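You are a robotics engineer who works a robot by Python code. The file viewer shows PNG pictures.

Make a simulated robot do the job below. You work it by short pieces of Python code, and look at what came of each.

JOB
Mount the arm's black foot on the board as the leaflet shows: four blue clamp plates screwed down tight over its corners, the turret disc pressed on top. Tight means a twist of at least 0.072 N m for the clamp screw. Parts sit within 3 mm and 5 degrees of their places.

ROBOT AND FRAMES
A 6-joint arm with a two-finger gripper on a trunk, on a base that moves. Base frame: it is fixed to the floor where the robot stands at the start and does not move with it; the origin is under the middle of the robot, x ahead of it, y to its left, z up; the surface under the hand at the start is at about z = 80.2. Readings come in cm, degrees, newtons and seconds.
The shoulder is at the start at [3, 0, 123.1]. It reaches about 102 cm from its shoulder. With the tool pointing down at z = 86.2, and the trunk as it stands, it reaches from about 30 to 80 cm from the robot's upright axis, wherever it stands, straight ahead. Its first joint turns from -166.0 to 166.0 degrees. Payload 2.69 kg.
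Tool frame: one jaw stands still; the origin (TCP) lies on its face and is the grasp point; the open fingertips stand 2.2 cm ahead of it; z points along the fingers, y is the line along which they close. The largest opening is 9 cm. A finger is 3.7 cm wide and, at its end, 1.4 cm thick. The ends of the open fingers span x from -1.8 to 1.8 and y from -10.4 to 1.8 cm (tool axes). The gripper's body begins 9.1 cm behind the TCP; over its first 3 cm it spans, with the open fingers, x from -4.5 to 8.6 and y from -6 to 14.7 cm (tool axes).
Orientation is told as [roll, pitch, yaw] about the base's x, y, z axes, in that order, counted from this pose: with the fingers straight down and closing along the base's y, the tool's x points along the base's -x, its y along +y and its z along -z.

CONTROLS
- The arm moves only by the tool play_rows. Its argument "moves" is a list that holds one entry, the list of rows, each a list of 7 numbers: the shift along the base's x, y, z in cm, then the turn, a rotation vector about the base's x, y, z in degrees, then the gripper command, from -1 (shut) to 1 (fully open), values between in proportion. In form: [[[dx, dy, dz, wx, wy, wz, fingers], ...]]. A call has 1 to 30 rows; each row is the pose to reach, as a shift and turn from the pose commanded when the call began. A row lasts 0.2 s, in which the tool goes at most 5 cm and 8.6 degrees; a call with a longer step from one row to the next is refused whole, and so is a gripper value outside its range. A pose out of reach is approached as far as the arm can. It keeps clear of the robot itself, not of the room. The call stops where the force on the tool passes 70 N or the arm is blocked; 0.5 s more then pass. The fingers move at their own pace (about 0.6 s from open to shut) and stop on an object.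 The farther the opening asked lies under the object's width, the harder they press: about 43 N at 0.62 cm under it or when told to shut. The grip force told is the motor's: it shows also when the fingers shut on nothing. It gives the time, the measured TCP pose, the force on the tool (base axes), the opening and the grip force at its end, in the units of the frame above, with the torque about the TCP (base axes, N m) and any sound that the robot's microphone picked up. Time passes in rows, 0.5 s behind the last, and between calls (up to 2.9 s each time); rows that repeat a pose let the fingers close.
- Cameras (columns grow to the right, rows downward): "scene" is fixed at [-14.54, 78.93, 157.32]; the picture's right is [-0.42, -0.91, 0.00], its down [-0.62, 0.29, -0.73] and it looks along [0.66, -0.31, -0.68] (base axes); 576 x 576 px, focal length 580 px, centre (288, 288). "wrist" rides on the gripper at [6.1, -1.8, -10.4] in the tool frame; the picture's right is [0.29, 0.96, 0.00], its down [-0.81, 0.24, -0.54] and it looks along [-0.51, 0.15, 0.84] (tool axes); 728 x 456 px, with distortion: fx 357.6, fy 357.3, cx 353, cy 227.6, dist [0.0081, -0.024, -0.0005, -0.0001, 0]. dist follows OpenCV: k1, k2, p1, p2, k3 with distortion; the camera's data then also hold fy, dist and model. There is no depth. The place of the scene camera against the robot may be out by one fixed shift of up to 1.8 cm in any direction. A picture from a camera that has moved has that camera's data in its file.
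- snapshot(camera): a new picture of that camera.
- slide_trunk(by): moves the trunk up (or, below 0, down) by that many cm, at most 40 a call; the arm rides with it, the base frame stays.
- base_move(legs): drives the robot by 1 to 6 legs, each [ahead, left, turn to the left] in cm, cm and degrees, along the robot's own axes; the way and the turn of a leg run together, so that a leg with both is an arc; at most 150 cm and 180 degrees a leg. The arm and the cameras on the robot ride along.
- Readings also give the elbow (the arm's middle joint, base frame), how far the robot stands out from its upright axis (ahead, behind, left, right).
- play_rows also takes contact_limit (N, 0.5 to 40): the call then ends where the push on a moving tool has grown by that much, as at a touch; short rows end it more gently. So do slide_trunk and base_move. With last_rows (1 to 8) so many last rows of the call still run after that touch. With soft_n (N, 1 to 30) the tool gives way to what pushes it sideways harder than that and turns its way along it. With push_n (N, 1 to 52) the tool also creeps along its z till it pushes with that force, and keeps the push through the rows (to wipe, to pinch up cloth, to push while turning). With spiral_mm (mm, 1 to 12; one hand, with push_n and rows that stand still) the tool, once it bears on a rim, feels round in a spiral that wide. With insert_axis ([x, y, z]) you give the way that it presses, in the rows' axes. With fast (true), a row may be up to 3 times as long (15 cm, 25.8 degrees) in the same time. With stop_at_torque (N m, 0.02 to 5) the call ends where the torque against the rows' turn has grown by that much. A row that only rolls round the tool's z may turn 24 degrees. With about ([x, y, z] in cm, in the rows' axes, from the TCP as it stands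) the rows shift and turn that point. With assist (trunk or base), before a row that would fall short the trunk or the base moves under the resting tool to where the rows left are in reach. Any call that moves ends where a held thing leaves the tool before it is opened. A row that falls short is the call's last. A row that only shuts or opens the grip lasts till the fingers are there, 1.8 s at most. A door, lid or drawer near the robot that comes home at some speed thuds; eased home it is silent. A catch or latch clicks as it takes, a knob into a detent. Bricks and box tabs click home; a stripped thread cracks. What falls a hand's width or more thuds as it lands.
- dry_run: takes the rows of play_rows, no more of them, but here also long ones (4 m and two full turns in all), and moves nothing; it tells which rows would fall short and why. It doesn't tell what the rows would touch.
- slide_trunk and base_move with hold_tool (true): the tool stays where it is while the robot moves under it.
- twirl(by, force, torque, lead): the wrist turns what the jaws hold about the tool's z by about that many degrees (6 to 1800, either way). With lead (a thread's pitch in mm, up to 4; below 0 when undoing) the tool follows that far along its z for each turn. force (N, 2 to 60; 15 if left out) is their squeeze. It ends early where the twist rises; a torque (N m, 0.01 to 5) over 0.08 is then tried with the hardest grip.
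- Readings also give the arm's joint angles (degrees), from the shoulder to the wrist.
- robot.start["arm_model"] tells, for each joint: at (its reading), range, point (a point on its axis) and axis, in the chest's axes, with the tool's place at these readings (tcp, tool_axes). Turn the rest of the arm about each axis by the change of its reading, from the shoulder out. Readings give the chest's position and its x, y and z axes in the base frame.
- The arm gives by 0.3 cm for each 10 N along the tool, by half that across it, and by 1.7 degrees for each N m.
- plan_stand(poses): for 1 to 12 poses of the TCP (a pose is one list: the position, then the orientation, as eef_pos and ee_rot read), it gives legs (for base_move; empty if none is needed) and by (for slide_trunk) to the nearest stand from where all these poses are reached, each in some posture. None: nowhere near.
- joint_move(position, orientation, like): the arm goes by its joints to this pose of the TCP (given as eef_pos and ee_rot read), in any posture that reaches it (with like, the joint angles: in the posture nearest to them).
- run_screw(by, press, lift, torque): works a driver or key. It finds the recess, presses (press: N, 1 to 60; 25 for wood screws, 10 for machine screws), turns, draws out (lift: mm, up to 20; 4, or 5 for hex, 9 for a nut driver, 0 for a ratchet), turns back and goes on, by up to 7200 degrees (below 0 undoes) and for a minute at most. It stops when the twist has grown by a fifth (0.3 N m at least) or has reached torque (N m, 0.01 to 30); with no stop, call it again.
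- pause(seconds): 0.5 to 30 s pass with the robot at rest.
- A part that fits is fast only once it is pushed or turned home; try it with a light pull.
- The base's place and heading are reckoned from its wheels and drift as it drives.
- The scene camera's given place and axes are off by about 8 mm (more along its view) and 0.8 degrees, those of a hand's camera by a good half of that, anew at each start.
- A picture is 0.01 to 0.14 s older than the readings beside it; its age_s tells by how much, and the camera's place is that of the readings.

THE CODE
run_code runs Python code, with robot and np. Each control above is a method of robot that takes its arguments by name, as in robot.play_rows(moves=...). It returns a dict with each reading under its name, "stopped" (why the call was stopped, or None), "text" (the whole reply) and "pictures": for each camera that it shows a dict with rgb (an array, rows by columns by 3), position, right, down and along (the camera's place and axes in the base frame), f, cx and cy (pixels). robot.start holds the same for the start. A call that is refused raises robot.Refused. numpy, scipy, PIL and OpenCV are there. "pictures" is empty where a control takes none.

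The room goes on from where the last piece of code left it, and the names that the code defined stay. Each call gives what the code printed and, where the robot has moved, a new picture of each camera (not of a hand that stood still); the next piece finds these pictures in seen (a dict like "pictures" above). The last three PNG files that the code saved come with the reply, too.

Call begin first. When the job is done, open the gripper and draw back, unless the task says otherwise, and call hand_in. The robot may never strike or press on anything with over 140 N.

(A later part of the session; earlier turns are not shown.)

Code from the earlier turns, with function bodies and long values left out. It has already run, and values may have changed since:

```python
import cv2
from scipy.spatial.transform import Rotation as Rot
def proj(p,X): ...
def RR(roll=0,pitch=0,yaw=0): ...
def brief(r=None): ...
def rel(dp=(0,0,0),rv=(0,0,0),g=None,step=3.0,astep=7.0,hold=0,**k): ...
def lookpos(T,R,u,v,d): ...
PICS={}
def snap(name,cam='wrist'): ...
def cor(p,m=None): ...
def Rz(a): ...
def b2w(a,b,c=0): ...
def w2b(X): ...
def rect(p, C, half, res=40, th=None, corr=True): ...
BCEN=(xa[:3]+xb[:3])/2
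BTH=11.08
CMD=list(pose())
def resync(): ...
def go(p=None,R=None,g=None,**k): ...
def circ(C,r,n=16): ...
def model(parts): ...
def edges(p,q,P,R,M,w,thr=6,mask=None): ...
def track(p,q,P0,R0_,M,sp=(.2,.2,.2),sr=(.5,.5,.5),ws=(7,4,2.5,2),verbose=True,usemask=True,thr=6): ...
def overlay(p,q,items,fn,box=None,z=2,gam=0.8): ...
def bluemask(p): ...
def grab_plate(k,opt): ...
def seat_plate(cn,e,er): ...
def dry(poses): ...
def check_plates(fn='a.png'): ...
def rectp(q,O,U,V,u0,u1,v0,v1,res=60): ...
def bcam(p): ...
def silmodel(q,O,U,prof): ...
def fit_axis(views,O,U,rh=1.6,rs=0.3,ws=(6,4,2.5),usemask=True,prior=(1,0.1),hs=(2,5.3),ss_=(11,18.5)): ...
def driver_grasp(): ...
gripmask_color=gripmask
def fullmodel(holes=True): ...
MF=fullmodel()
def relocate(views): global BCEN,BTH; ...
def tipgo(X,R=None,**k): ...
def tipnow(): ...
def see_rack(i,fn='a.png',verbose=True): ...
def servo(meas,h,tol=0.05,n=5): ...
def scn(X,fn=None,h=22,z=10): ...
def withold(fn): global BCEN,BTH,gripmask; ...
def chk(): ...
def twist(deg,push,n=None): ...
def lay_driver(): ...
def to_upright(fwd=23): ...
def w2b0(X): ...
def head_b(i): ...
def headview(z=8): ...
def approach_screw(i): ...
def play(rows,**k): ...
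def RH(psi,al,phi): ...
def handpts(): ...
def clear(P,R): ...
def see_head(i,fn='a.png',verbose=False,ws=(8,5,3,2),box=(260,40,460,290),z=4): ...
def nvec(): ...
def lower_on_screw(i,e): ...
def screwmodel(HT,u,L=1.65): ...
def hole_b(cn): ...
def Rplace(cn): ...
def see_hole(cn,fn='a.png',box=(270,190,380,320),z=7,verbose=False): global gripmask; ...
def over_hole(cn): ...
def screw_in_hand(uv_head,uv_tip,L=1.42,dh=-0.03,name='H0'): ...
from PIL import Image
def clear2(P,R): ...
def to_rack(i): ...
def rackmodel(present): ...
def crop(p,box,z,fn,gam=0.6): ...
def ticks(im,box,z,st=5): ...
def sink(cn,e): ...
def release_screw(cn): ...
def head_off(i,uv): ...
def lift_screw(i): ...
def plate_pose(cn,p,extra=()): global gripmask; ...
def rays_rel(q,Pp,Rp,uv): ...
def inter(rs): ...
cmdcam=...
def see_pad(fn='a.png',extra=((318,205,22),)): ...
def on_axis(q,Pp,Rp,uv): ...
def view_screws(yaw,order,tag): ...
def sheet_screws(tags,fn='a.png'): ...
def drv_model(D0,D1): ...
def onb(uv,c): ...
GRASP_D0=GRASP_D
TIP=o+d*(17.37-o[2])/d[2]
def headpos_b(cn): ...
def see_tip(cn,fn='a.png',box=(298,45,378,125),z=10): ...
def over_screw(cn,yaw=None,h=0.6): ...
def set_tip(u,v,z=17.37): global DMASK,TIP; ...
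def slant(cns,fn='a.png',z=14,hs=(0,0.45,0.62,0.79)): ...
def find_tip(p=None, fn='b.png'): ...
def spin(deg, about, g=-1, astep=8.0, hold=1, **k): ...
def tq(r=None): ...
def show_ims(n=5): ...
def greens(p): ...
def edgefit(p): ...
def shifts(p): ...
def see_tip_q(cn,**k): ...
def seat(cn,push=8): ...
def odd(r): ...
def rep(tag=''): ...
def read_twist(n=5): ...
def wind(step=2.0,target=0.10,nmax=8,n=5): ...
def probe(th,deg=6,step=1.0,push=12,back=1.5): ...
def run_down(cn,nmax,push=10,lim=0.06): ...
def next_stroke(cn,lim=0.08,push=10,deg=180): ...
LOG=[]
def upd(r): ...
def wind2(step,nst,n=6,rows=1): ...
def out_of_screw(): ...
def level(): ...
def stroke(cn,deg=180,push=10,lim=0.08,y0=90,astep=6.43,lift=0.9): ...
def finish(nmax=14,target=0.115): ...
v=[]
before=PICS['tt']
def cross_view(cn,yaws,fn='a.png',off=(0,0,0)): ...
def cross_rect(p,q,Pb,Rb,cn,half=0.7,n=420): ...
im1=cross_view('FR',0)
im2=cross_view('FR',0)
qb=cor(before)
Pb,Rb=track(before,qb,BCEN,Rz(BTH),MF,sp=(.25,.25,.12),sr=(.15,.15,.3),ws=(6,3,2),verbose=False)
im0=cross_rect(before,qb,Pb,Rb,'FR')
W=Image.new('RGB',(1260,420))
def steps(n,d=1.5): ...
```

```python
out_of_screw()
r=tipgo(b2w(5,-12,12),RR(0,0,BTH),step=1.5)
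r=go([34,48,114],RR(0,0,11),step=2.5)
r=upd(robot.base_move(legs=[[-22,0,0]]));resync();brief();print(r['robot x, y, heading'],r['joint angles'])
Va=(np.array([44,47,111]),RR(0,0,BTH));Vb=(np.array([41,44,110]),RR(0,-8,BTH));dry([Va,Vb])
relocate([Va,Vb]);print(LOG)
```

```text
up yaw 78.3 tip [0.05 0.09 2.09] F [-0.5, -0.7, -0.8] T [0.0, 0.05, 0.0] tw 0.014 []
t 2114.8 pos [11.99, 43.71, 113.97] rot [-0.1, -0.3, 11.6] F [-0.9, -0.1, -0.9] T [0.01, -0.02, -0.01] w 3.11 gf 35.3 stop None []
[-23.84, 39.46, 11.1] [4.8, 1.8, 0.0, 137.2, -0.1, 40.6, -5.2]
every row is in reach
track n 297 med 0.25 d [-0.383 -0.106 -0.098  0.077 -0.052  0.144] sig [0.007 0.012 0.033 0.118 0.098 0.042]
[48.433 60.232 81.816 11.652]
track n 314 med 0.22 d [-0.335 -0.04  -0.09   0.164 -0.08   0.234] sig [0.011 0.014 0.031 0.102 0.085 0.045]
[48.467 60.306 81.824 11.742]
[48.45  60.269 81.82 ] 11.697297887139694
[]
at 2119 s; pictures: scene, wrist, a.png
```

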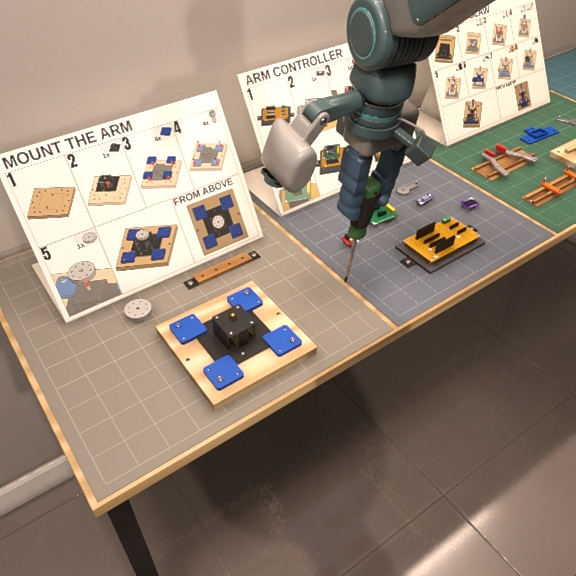

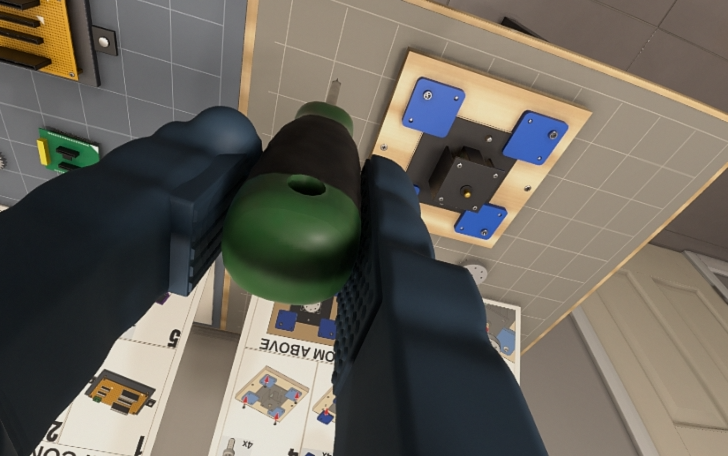

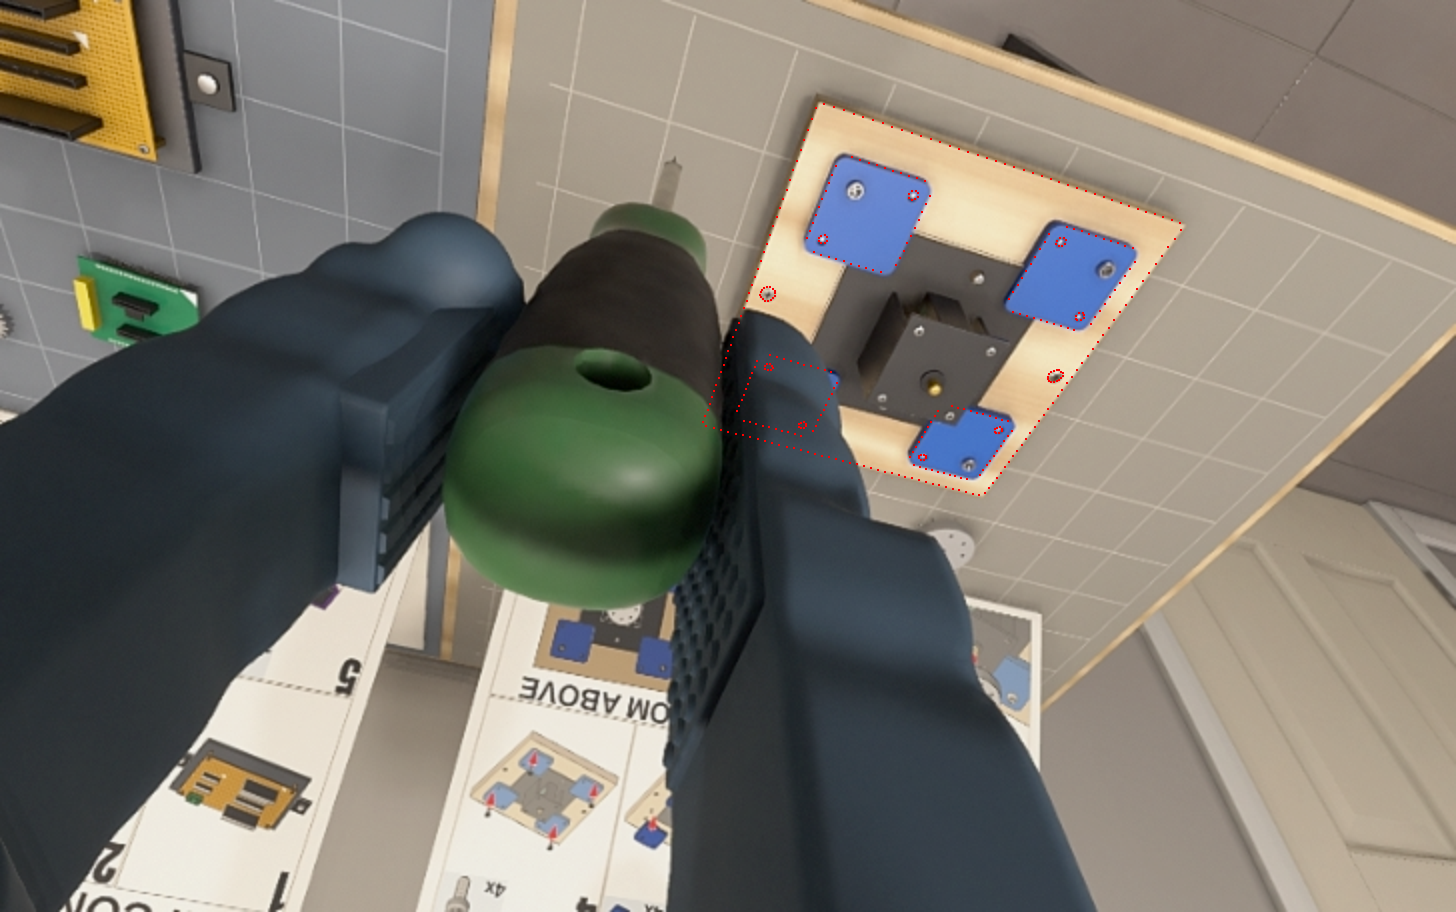

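```python
GRASP_D=(GRASP_D0[0]+[0,-0.05,0],Rz(-1.0)@GRASP_D0[1])
r=go([40,43,114],RR(0,-18,3.5),astep=5);print(r['joint angles'])
r=upd(robot.joint_move(position=[40,43,114],orientation=[0,-62,3.5],like=[7.5,26,0,129,0,-38,0]));resync();brief();print(r['joint angles'])
Pg=b2w(*GRASP_D[0]);Rg=Rz(BTH)@GRASP_D[1];Ud=Rg[:,2];print(Pg)
dry([(Pg-2.5*Ud+[0,0,26],Rg),(Pg-2.0*Ud+[0,0,12],Rg),(Pg-[0,0,0.3],Rg),(Pg-7*Ud,Rg),(Pg-7*Ud+[0,0,16],Rg)])
```

```text
[8.7, 26.8, 0.0, 102.8, 0.9, 32.2, -1.6]
t 2122.1 pos [39.89, 42.94, 114.04] rot [0.0, -61.9, 3.5] F [-0.2, 0.2, -0.6] T [0.0, 0.04, 0.03] w 3.11 gf 35.2 stop None []
[8.7, 25.4, 0.0, 131.0, -1.5, -38.6, 0.7]
[42.893 44.373 82.224]
every row is in reach
at 2122 s; pictures: scene, wrist
```

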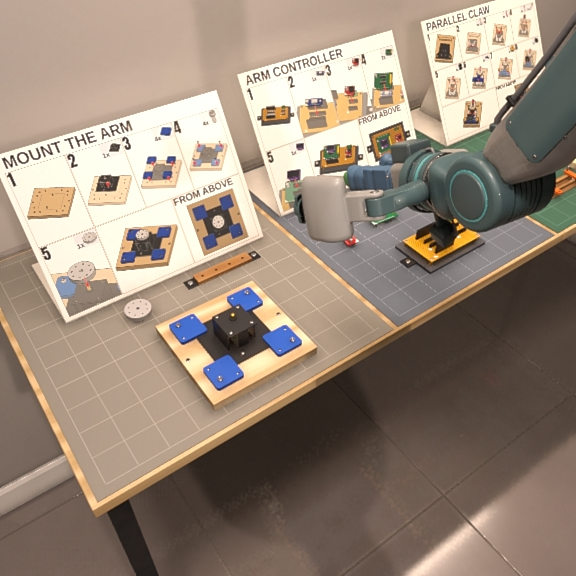

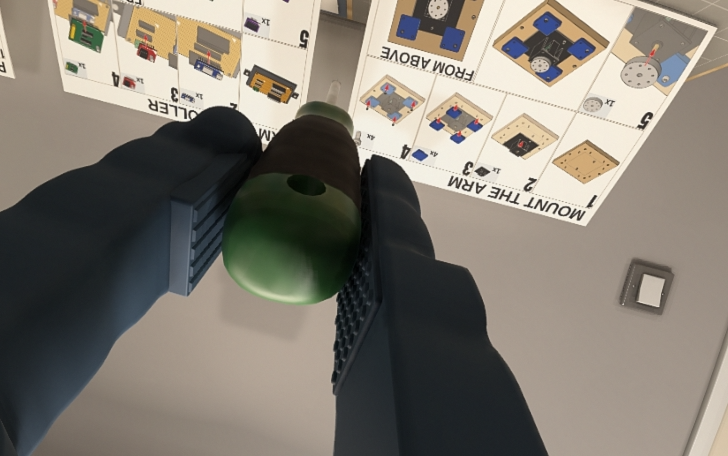

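```python
import inspect
ok=lay_driver();print(ok,LOG);brief()
```

```text
t 2131.5 pos [42.65, 44.37, 83.46] rot [0.5, -87.0, 17.4] F [0.1, 0.0, -1.1] T [-0.01, 0.06, -0.04] w 3.11 gf 35.1 stop None []
STOP stopped in row 9: the force on the tool changed by as much as was asked; the commanded pose now lies on the row's line, as far along as the tool got
t 2134.6 pos [43.02, 44.49, 82.36] rot [0.3, -87.0, 17.5] F [0.4, 0.7, -0.8] T [-0.03, 0.02, -0.04] w 3.11 gf 35.1 stop stopped in row 9: the force on the tool changed by as much as was asked; the commanded pose now lies on the row's line, as far along as the tool got []
t 2136.9 pos [43.0, 44.47, 82.25] rot [2.2, -86.8, 15.5] F [-0.1, -0.6, 0.6] T [-0.02, 0.01, -0.02] w 4.76 gf 0.1 stop None [('mean force', [-0.03, 0.25, 0.1])]
t 2141.2 pos [36.21, 42.63, 82.95] rot [2.8, -86.9, 15.1] F [-0.8, 0.0, -1.4] T [-0.02, 0.01, -0.02] w 4.76 gf 0.0 stop None []
True []
t 2143.0 pos [36.14, 42.68, 98.92] rot [2.8, -86.8, 15.2] F [-0.7, 1.4, -0.5] T [-0.02, -0.03, 0.01] w 4.76 gf 0.0 stop None []
at 2143 s; pictures: scene, wrist
```

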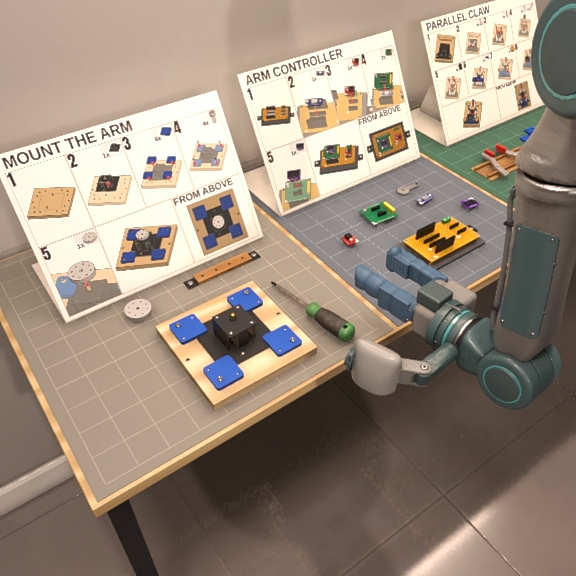

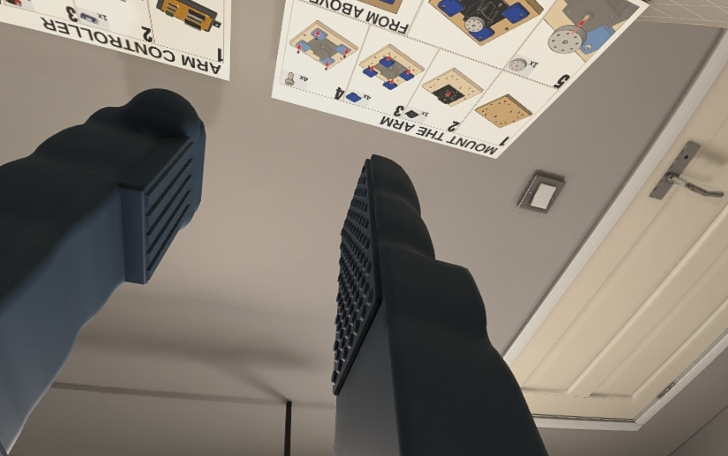

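```python
to_upright(fwd=22)
gripmask=gripmask_color
rel(g=1,hold=3)
V1=(lookpos(b2w(0,0,0.8),RR(0,0,BTH),235,170,32),RR(0,0,BTH))
V2=(lookpos(b2w(0,0,0.8),RR(0,-15,BTH+25),235,170,33),RR(0,-15,BTH+25))
print(V1[0],V2[0],clear(*V1),clear(*V2))
```

```text
t 2152.6 pos [56.03, 52.52, 113.88] rot [0.4, 0.3, 11.3] F [-0.6, -0.3, -0.4] T [0.03, 0.02, -0.01] w 4.76 gf 0.0 stop None []
[-1.4, 43.47, 11.4] [3.0, 28.2, 0.0, 98.3, 0.4, 53.6, -3.1]
[ 38.765  66.19  100.177] [33.112 58.75  98.162] leaflet 34.6 tower 15.4 board+plates 19.6 disc 29.4 driver 25.5 mat 22.1 leaflet 39.1 tower 16.3 board+plates 17.9 disc 34.0 driver 19.8 mat 19.5
at 2154 s; pictures: scene, wrist
```

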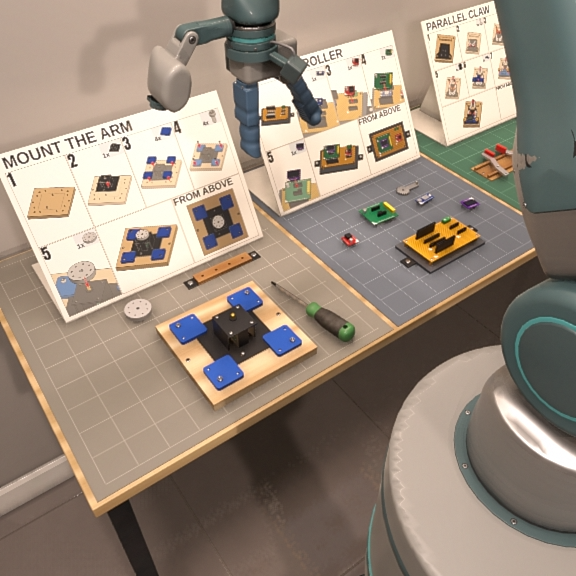

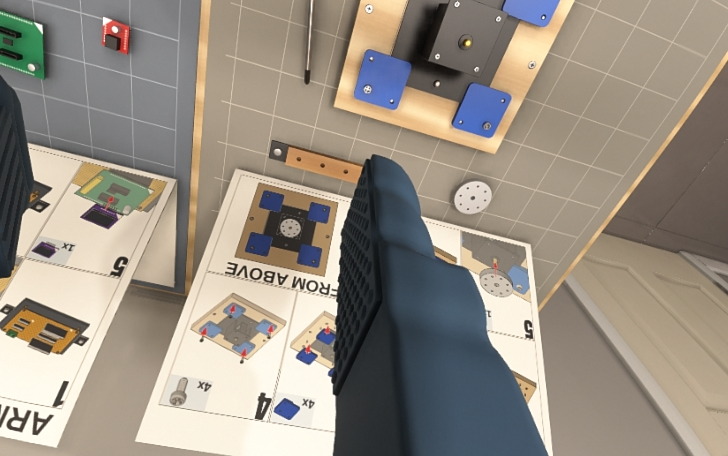

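```python
relocate([V1,V2]);check_plates('b.png')
```

```text
track n 397 med 0.33 d [0.31  0.113 0.059 0.193 0.033 0.248] sig [0.007 0.006 0.013 0.066 0.059 0.033]
[48.731 60.443 81.879 11.945]
NOTE 2159.0 ["out of reach, approached as far as the arm can: row 4 (row 4: the arm can't take that pose from this posture; short by 0.8 cm and 3.0 degrees)"]
resync [1.608 2.24  0.678]
["out of reach, approached as far as the arm can: row 4 (row 4: the arm can't take that pose from this posture; short by 0.8 cm and 3.0 degrees)"]
Traceback (most recent call last):
  File "code61", line 20, in relocate
    go(P,R,hold=1);p=snap('loc');q=cmdcam(p)
    ~~^^^^^^^^^^^^
  File "code20", line 23, in go
    return rel(np.array(p)-p0,Rot.from_matrix(R@Rc.T).as_rotvec(degrees=True),g,**k)
  File "code4", line 25, in rel
    r=play(rows_to(dp/m,rv/m,ST['g'],step,astep,hold if j==m-1 else 0),**k)
  File "code81", line 6, in play
    print([l for l in r['text'].split('\n') if 'out of reach' in l]);resync();raise RuntimeError('out of reach')
                                                                              ^^^^^^^^^^^^^^^^^^^^^^^^^^^^^^^^^^
RuntimeError: out of reach
at 2159 s; pictures: scene, wrist, a.png
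```

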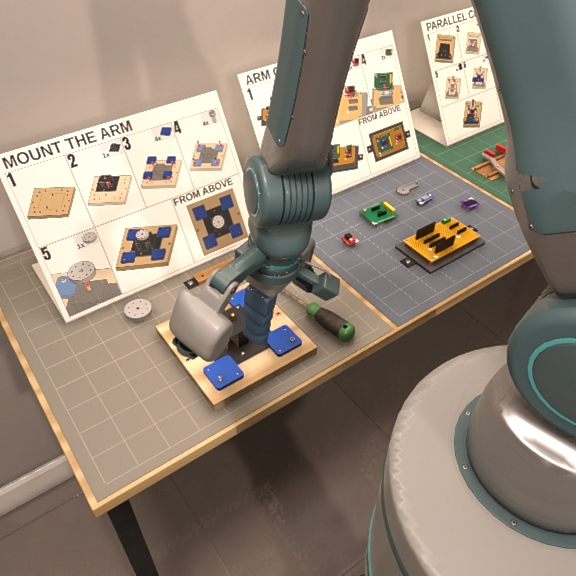

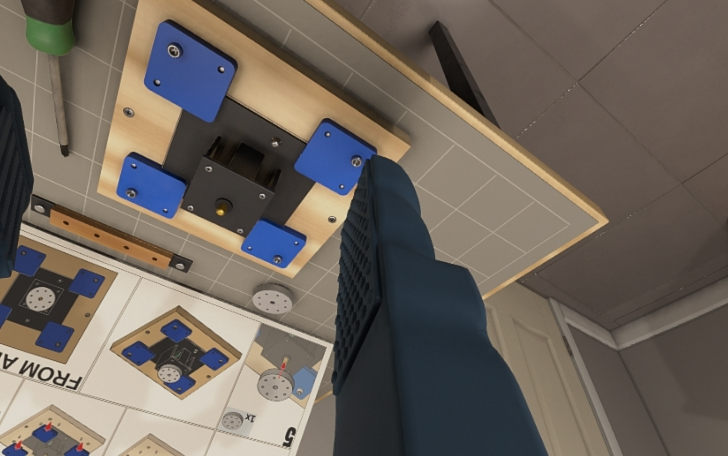

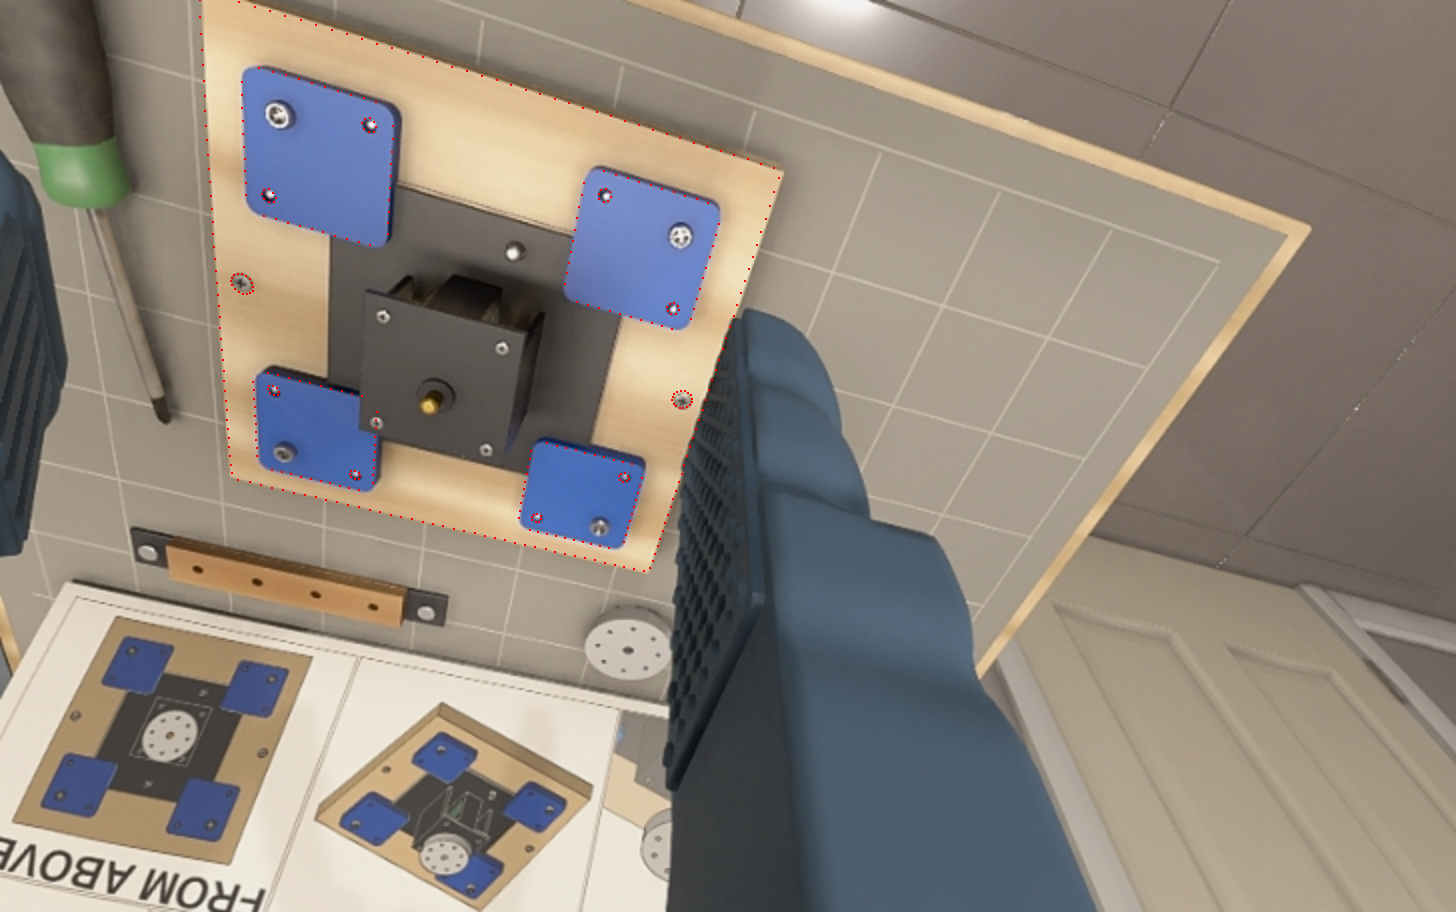

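```python
V3=(lookpos(b2w(0,0,0.8),RR(0,10,BTH-20),235,170,30),RR(0,10,BTH-20))
print(V3[0],clear(*V3));print(dry([V3]))
cur=(CMD[0].copy()+[1.5,0.5,1],CMD[1].copy())
relocate([cur,V1,V3]);check_plates('b.png')
```

```text
[45.038 68.234 99.471] leaflet 27.9 tower 14.0 board+plates 18.5 disc 24.3 driver 24.9 mat 21.0
every row is in reach
None
track n 374 med 0.30 d [0.351 0.194 0.177 0.124 0.026 0.286] sig [0.009 0.005 0.013 0.061 0.056 0.036]
[48.754 60.53  81.996 11.984]
track n 398 med 0.34 d [0.31  0.222 0.151 0.198 0.039 0.28 ] sig [0.007 0.006 0.013 0.067 0.059 0.033]
[48.709 60.549 81.97  11.978]
track n 378 med 0.34 d [0.218 0.119 0.064 0.017 0.313 0.328] sig [0.004 0.006 0.012 0.072 0.07  0.029]
[48.639 60.429 81.884 12.025]
[48.701 60.503 81.95 ] 11.995395108678117
track n 166 med 0.11 d [-0.114 -0.052 -0.069 -0.125 -0.018 -0.393] sig [0.005 0.007 0.012 0.082 0.069 0.032]
FL 81 [ 0.07  -0.05  -0.174] [ 2.3   -0.896  0.64 ]
NL 104 [-0.04  -0.072  0.063] [ 1.338 -0.617  0.275]
NR 104 [ 0.061 -0.032  0.02 ] [0.197 0.126 0.083]
FR 103 [0.046 0.054 0.024] [0.257 0.39  0.1  ]
at 2163 s; pictures: scene, wrist, a.png, b.png
```

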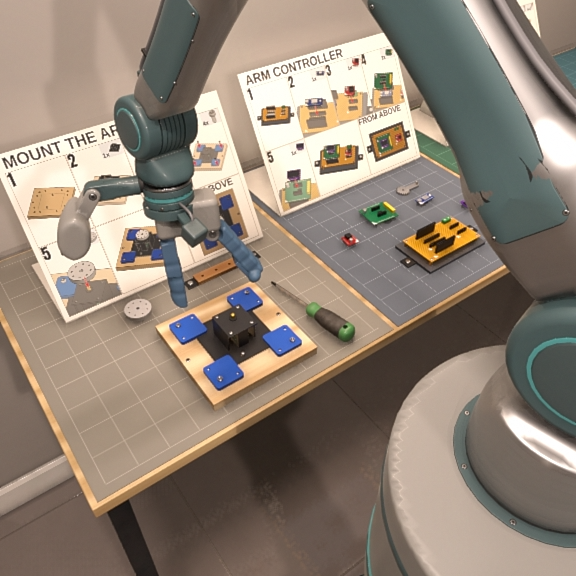

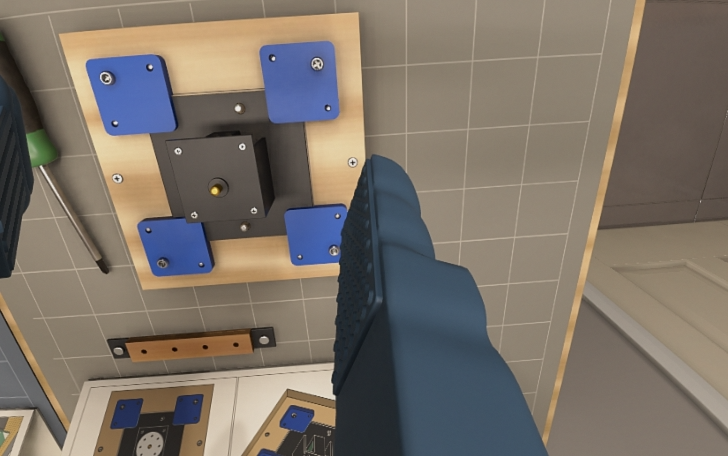

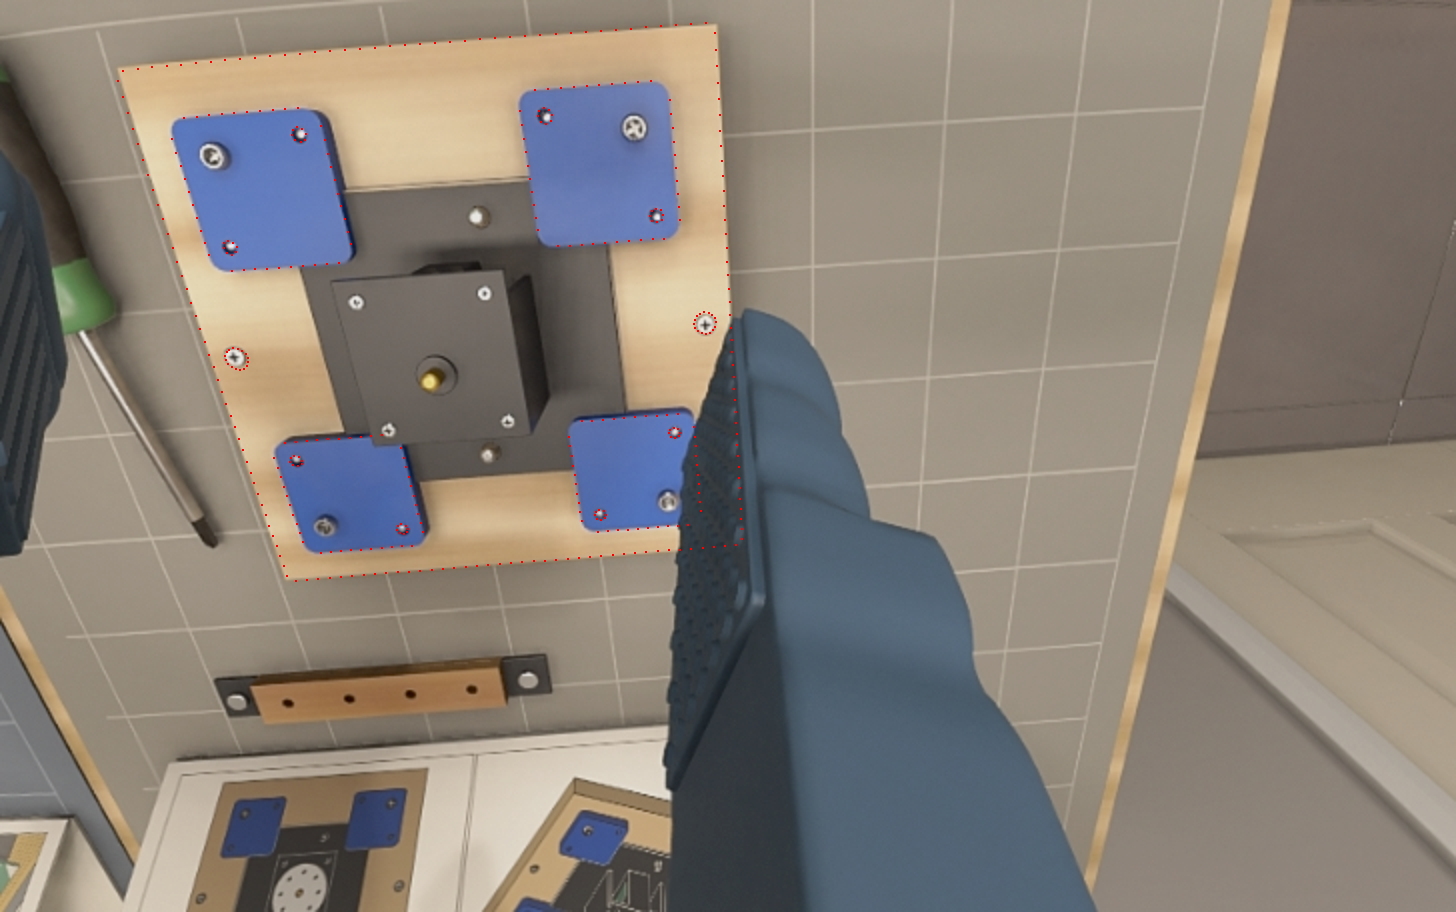

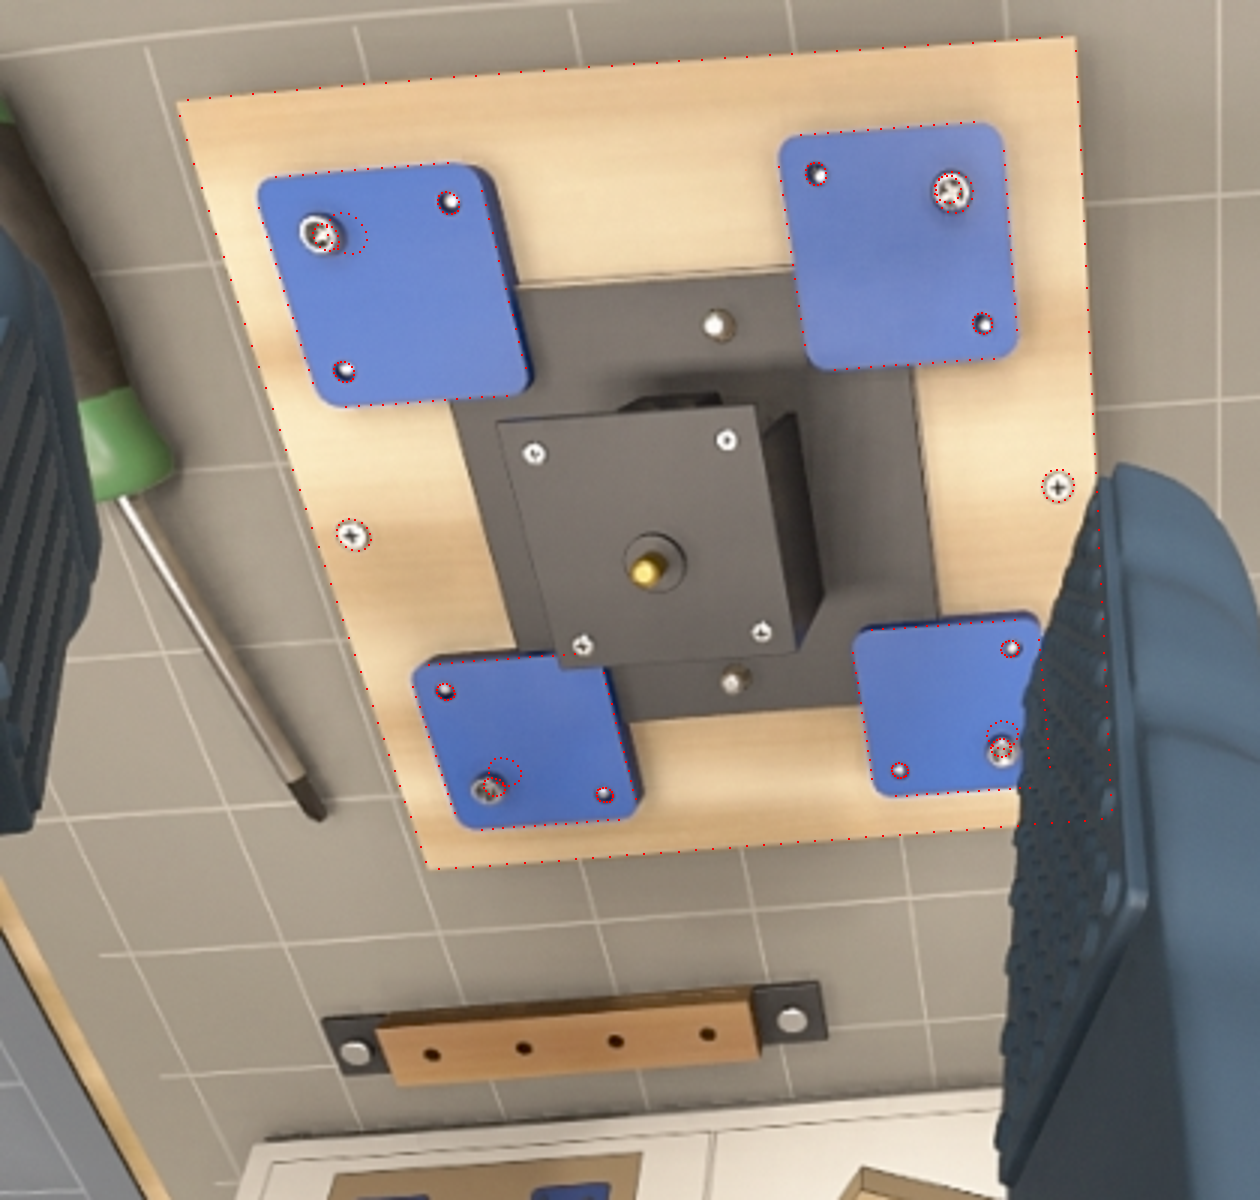

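```python
D0=b2w(16.4,10.5,-0.7)
views=[(RR(0,0,BTH),245,150,21),(RR(0,-20,BTH),245,190,20),(RR(0,0,BTH+50),245,150,21)]
VS=[(lookpos(D0,R,u,v,d),R) for R,u,v,d in views]
for v in VS: print(v[0],clear(*v))
dry(VS)
```

```text
[59.203 79.039 89.759] leaflet 9.9 tower 14.4 board+plates 9.5 disc 10.1 driver 29.6 mat 11.5
[55.873 77.679 86.324] leaflet 12.2 tower 9.1 board+plates 5.0 disc 7.6 driver 24.8 mat 7.3
[56.681 74.732 89.759] leaflet 10.7 tower 12.4 board+plates 9.4 disc 10.1 driver 26.4 mat 11.5
every row is in reach
at 2163 s; pictures: scene, wrist
```

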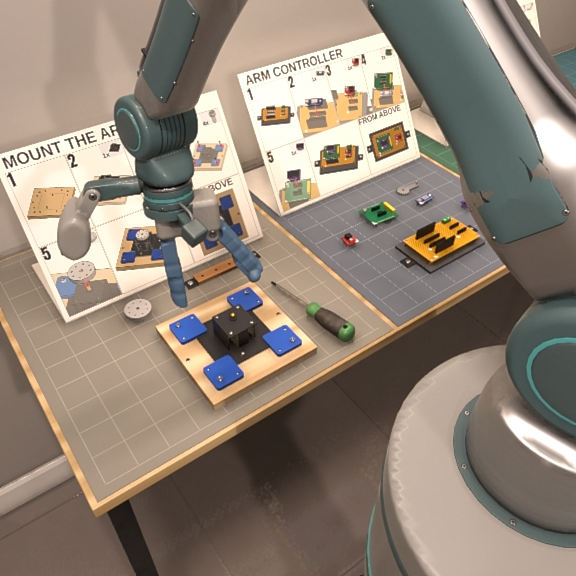

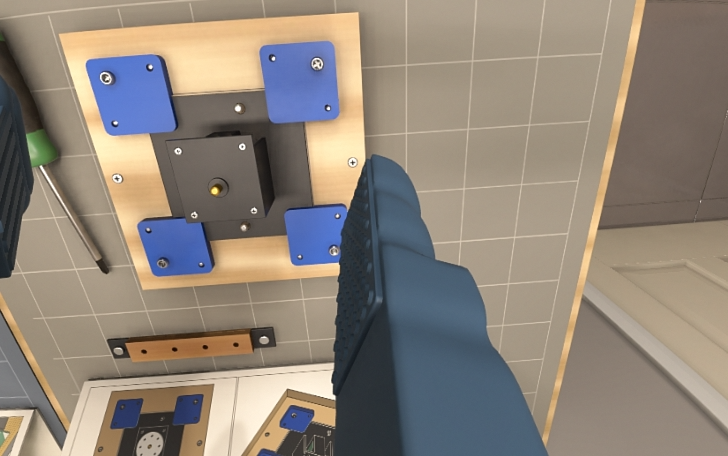

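```python
go(VS[0][0]+[0,0,8],VS[0][1])
ims=[];DQ=[]
for i,(P,R) in enumerate(VS):
    go(P,R,step=2,hold=1);p=snap('D%d'%i);q=cmdcam(p);DQ.append((p,q))
    u,v=proj(q,D0[None])[0];box=(int(u)-70,int(v)-70,int(u)+70,int(v)+70);print(box)
    ims.append(ticks(crop(p,box,5,None,1.0),box,5,20) or None)
print(ims)
```

```text
(165, 75, 305, 215)
(168, 120, 308, 260)
(167, 78, 307, 218)
[<PIL.Image.Image image mode=RGB size=700x700 at 0x7F65AAD0EC10>, <PIL.Image.Image image mode=RGB size=700x700 at 0x7F65AAD0EFD0>, <PIL.Image.Image image mode=RGB size=700x700 at 0x7F65AAD0E490>]
at 2170 s; pictures: scene, wrist
```

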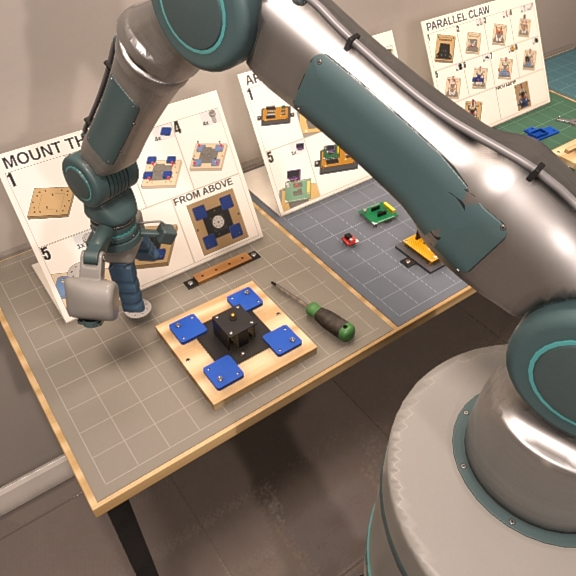

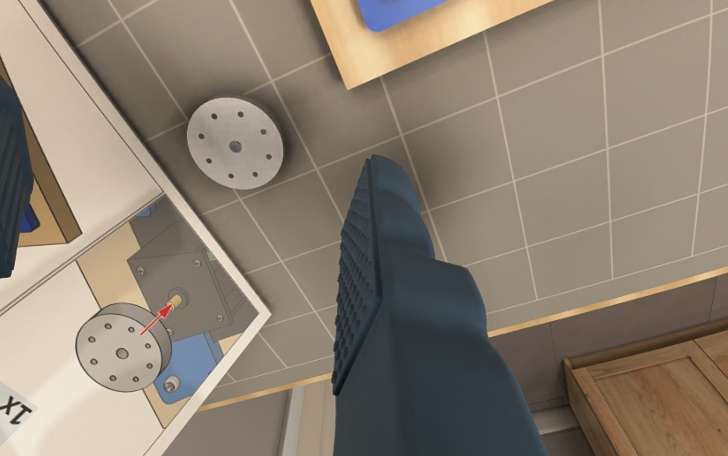

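```python
W=Image.new('RGB',(2100,700))
for i,im in enumerate(ims):W.paste(im,(700*i,0))
W.save('a.png')
print(list(PICS.keys()))
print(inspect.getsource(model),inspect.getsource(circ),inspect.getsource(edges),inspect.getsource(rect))
crop(PICS['D2'],(50,200,280,430),5,'b.png',1.0)
```

```text
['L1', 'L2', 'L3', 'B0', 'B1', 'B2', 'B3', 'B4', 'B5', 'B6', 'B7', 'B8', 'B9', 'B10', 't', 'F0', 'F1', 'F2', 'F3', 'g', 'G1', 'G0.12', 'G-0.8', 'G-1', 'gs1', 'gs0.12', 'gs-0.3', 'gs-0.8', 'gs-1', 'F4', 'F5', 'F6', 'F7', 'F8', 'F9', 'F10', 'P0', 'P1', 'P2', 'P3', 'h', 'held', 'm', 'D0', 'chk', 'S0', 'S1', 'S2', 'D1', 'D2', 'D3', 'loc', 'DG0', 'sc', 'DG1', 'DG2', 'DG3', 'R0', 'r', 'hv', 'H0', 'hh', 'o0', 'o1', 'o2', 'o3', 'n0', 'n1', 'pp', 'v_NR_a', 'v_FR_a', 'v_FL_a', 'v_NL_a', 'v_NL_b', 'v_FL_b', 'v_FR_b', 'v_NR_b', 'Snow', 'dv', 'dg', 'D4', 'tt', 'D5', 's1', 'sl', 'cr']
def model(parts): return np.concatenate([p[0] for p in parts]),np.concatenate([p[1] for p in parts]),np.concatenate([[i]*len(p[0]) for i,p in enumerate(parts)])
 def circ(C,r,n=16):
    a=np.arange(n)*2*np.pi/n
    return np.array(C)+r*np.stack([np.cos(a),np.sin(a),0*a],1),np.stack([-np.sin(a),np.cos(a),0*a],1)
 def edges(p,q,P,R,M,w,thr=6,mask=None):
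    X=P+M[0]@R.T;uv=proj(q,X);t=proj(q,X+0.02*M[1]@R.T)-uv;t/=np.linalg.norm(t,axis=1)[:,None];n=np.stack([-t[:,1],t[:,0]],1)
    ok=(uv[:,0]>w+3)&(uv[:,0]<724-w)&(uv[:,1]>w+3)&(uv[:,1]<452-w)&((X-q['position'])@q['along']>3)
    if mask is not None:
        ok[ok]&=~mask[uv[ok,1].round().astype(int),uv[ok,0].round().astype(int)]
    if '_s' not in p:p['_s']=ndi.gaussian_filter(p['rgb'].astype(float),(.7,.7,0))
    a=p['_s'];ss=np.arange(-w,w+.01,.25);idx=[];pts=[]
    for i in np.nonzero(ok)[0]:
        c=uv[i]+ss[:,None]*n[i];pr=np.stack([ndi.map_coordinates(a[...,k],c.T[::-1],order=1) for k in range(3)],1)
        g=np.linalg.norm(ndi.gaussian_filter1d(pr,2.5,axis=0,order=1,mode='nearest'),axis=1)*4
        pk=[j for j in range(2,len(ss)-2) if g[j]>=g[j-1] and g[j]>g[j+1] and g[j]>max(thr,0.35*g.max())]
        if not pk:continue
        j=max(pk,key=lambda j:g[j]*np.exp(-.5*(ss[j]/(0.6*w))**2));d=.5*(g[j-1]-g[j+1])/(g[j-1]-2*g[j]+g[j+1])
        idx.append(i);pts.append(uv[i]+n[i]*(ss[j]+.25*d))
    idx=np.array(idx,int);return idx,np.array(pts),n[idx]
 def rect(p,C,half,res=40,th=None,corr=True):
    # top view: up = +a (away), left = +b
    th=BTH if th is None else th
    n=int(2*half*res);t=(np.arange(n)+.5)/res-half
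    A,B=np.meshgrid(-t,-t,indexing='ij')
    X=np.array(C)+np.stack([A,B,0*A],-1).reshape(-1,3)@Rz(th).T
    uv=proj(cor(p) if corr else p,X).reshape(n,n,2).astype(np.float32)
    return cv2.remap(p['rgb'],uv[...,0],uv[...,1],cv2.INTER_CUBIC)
at 2170 s; pictures: b.png
```

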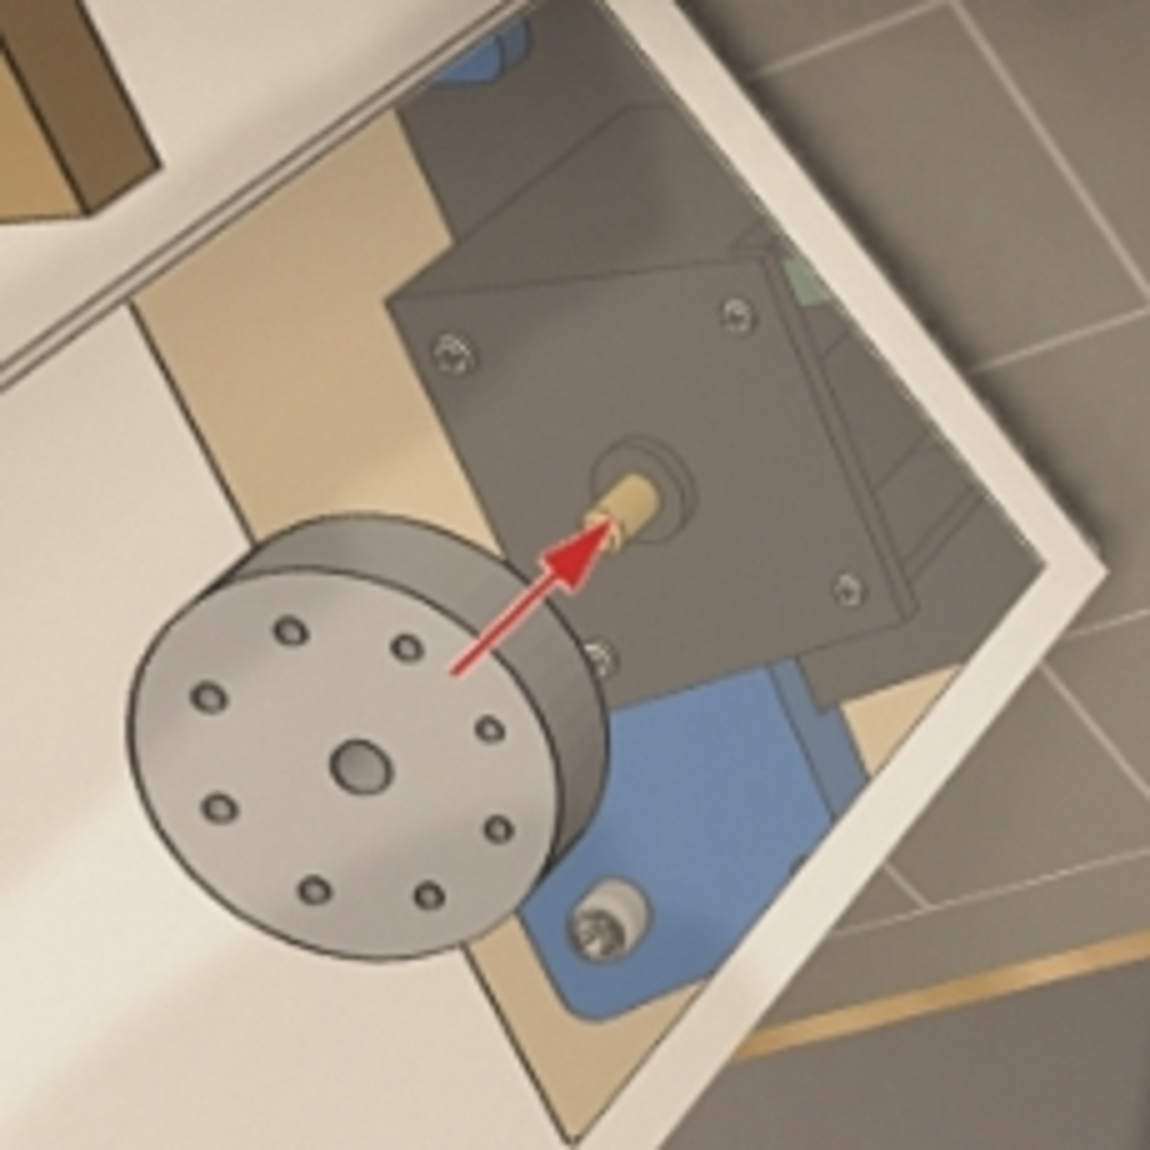

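```python
W=Image.new('RGB',(1800,600))
for i,im in enumerate(ims):W.paste(im.resize((600,600)),(600*i,0))
W.save('c.png')
W=Image.new('RGB',(1440,480))
for i,(p,q) in enumerate(DQ):
    qq=dict(q);qq['rgb']=p['rgb']
    W.paste(Image.fromarray(rect(qq,D0,3,80,corr=False)),(480*i,0))
W.save('d.png')
```

```text
at 2170 s; pictures: c.png, d.png
```

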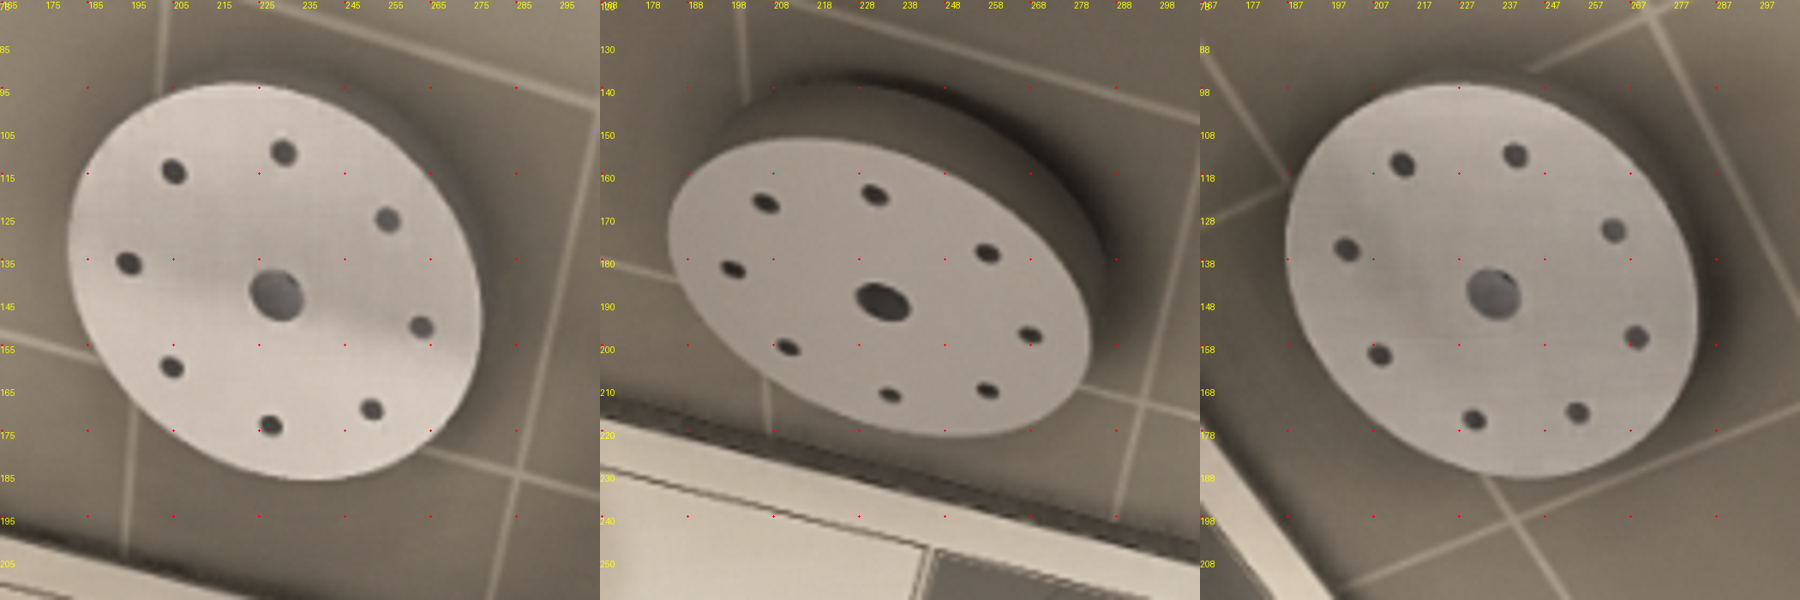

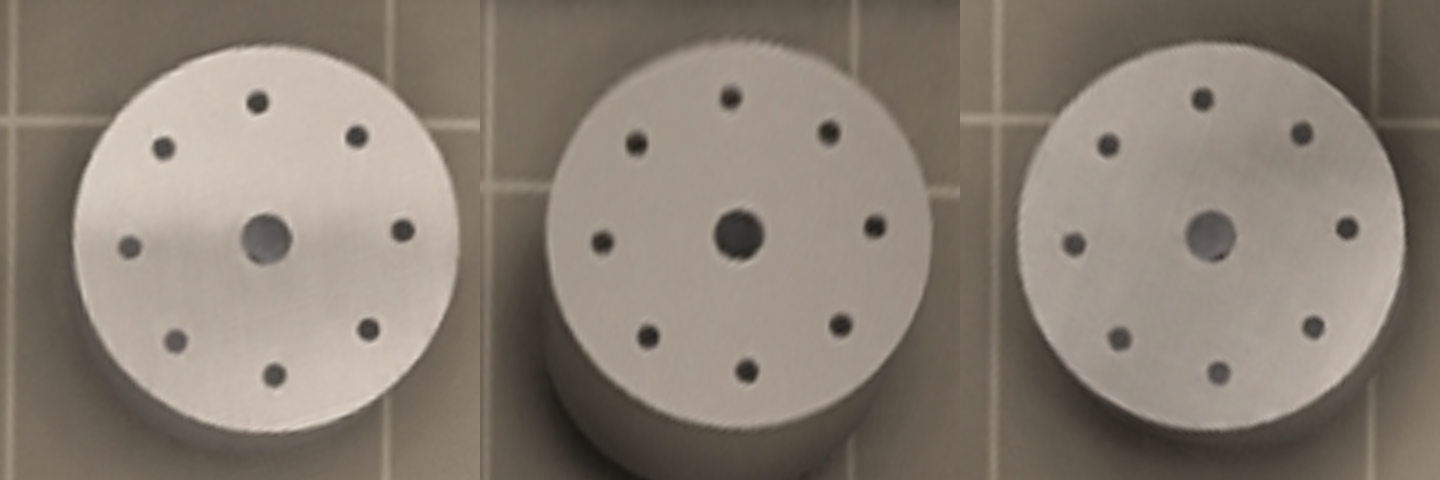

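```python
def mdisc(r=2.4,rh=1.7):
    return model([circ((0,0,0),r,72),circ((0,0,0),0.31,12)]+[circ((rh*np.cos(k*np.pi/4),rh*np.sin(k*np.pi/4),0),0.14,8) for k in range(8)])
MDISC=mdisc()
rays=[]
for p,q in DQ:
    P,R=track(p,q,D0+Rz(BTH)@np.array([0.05,-0.25,0]),Rz(BTH+3.4),MDISC,sp=(.3,.3,.3),sr=(.3,.3,2),ws=(5,3,2))
    print(w2b(P),P,Rot.from_matrix(Rz(BTH).T@R).as_rotvec(degrees=True))
    uv=proj(q,P[None])[0];rays.append((q['position'],(P-q['position'])/np.linalg.norm(P-q['position'])))
try:
    X=inter(rays);print(X)
except Exception as e:print(e)
# bottom edge of the disc in the oblique view
p,q=DQ[1]
P,R=track(p,q,D0+Rz(BTH)@np.array([0.05,-0.25,0]),Rz(BTH+3.4),MDISC,sp=(.3,.3,.3),sr=(.3,.3,2),ws=(5,3,2))
overlay(p,q,[(P,R,MDISC),(P-[0,0,1.0],R,model([circ((0,0,0),2.4,40)])),(P-[0,0,1.2],R,model([circ((0,0,0),2.4,40)]))],'c.png',(168,120,308,260),7,gam=0.6)
for n in ['L1','L2','L3','S0']: print(n,PICS[n]['rgb'].shape)
W=Image.new('RGB',(1456,912))
for i,n in enumerate(['L1','L2','L3','S0']):W.paste(Image.fromarray(PICS[n]['rgb']),(728*(i%2),456*(i//2)))
W.save('d.png')
```

```text
track n 148 med 0.07 d [-0.086 -0.05   0.094  0.023 -0.034  0.12 ] sig [0.011 0.008 0.026 0.224 0.224 0.169]
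[16.368 10.195 -0.606] [62.592 73.876 81.344] [ 0.024 -0.034  3.52 ]
track n 148 med 0.07 d [-0.036  0.027  0.041  0.031 -0.058  0.03 ] sig [0.025 0.009 0.021 0.148 0.148 0.206]
[16.413 10.275 -0.659] [62.62  73.964 81.291] [ 0.033 -0.057  3.43 ]
track n 148 med 0.08 d [-0.064  0.091  0.132 -0.002 -0.048  0.006] sig [0.012 0.005 0.025 0.225 0.225 0.171]
[16.381 10.337 -0.568] [62.575 74.019 81.382] [-0.001 -0.048  3.406]
(array([62.536, 73.954, 81.418]), [np.float64(0.06652360835617888), np.float64(0.0485278341225696), np.float64(0.05520428396803672)])
track n 148 med 0.07 d [-0.036  0.027  0.041  0.031 -0.058  0.03 ] sig [0.025 0.009 0.021 0.148 0.148 0.206]
L1 (456, 728, 3)
L2 (456, 728, 3)
L3 (456, 728, 3)
S0 (456, 728, 3)
at 2170 s; pictures: c.png, d.png
```

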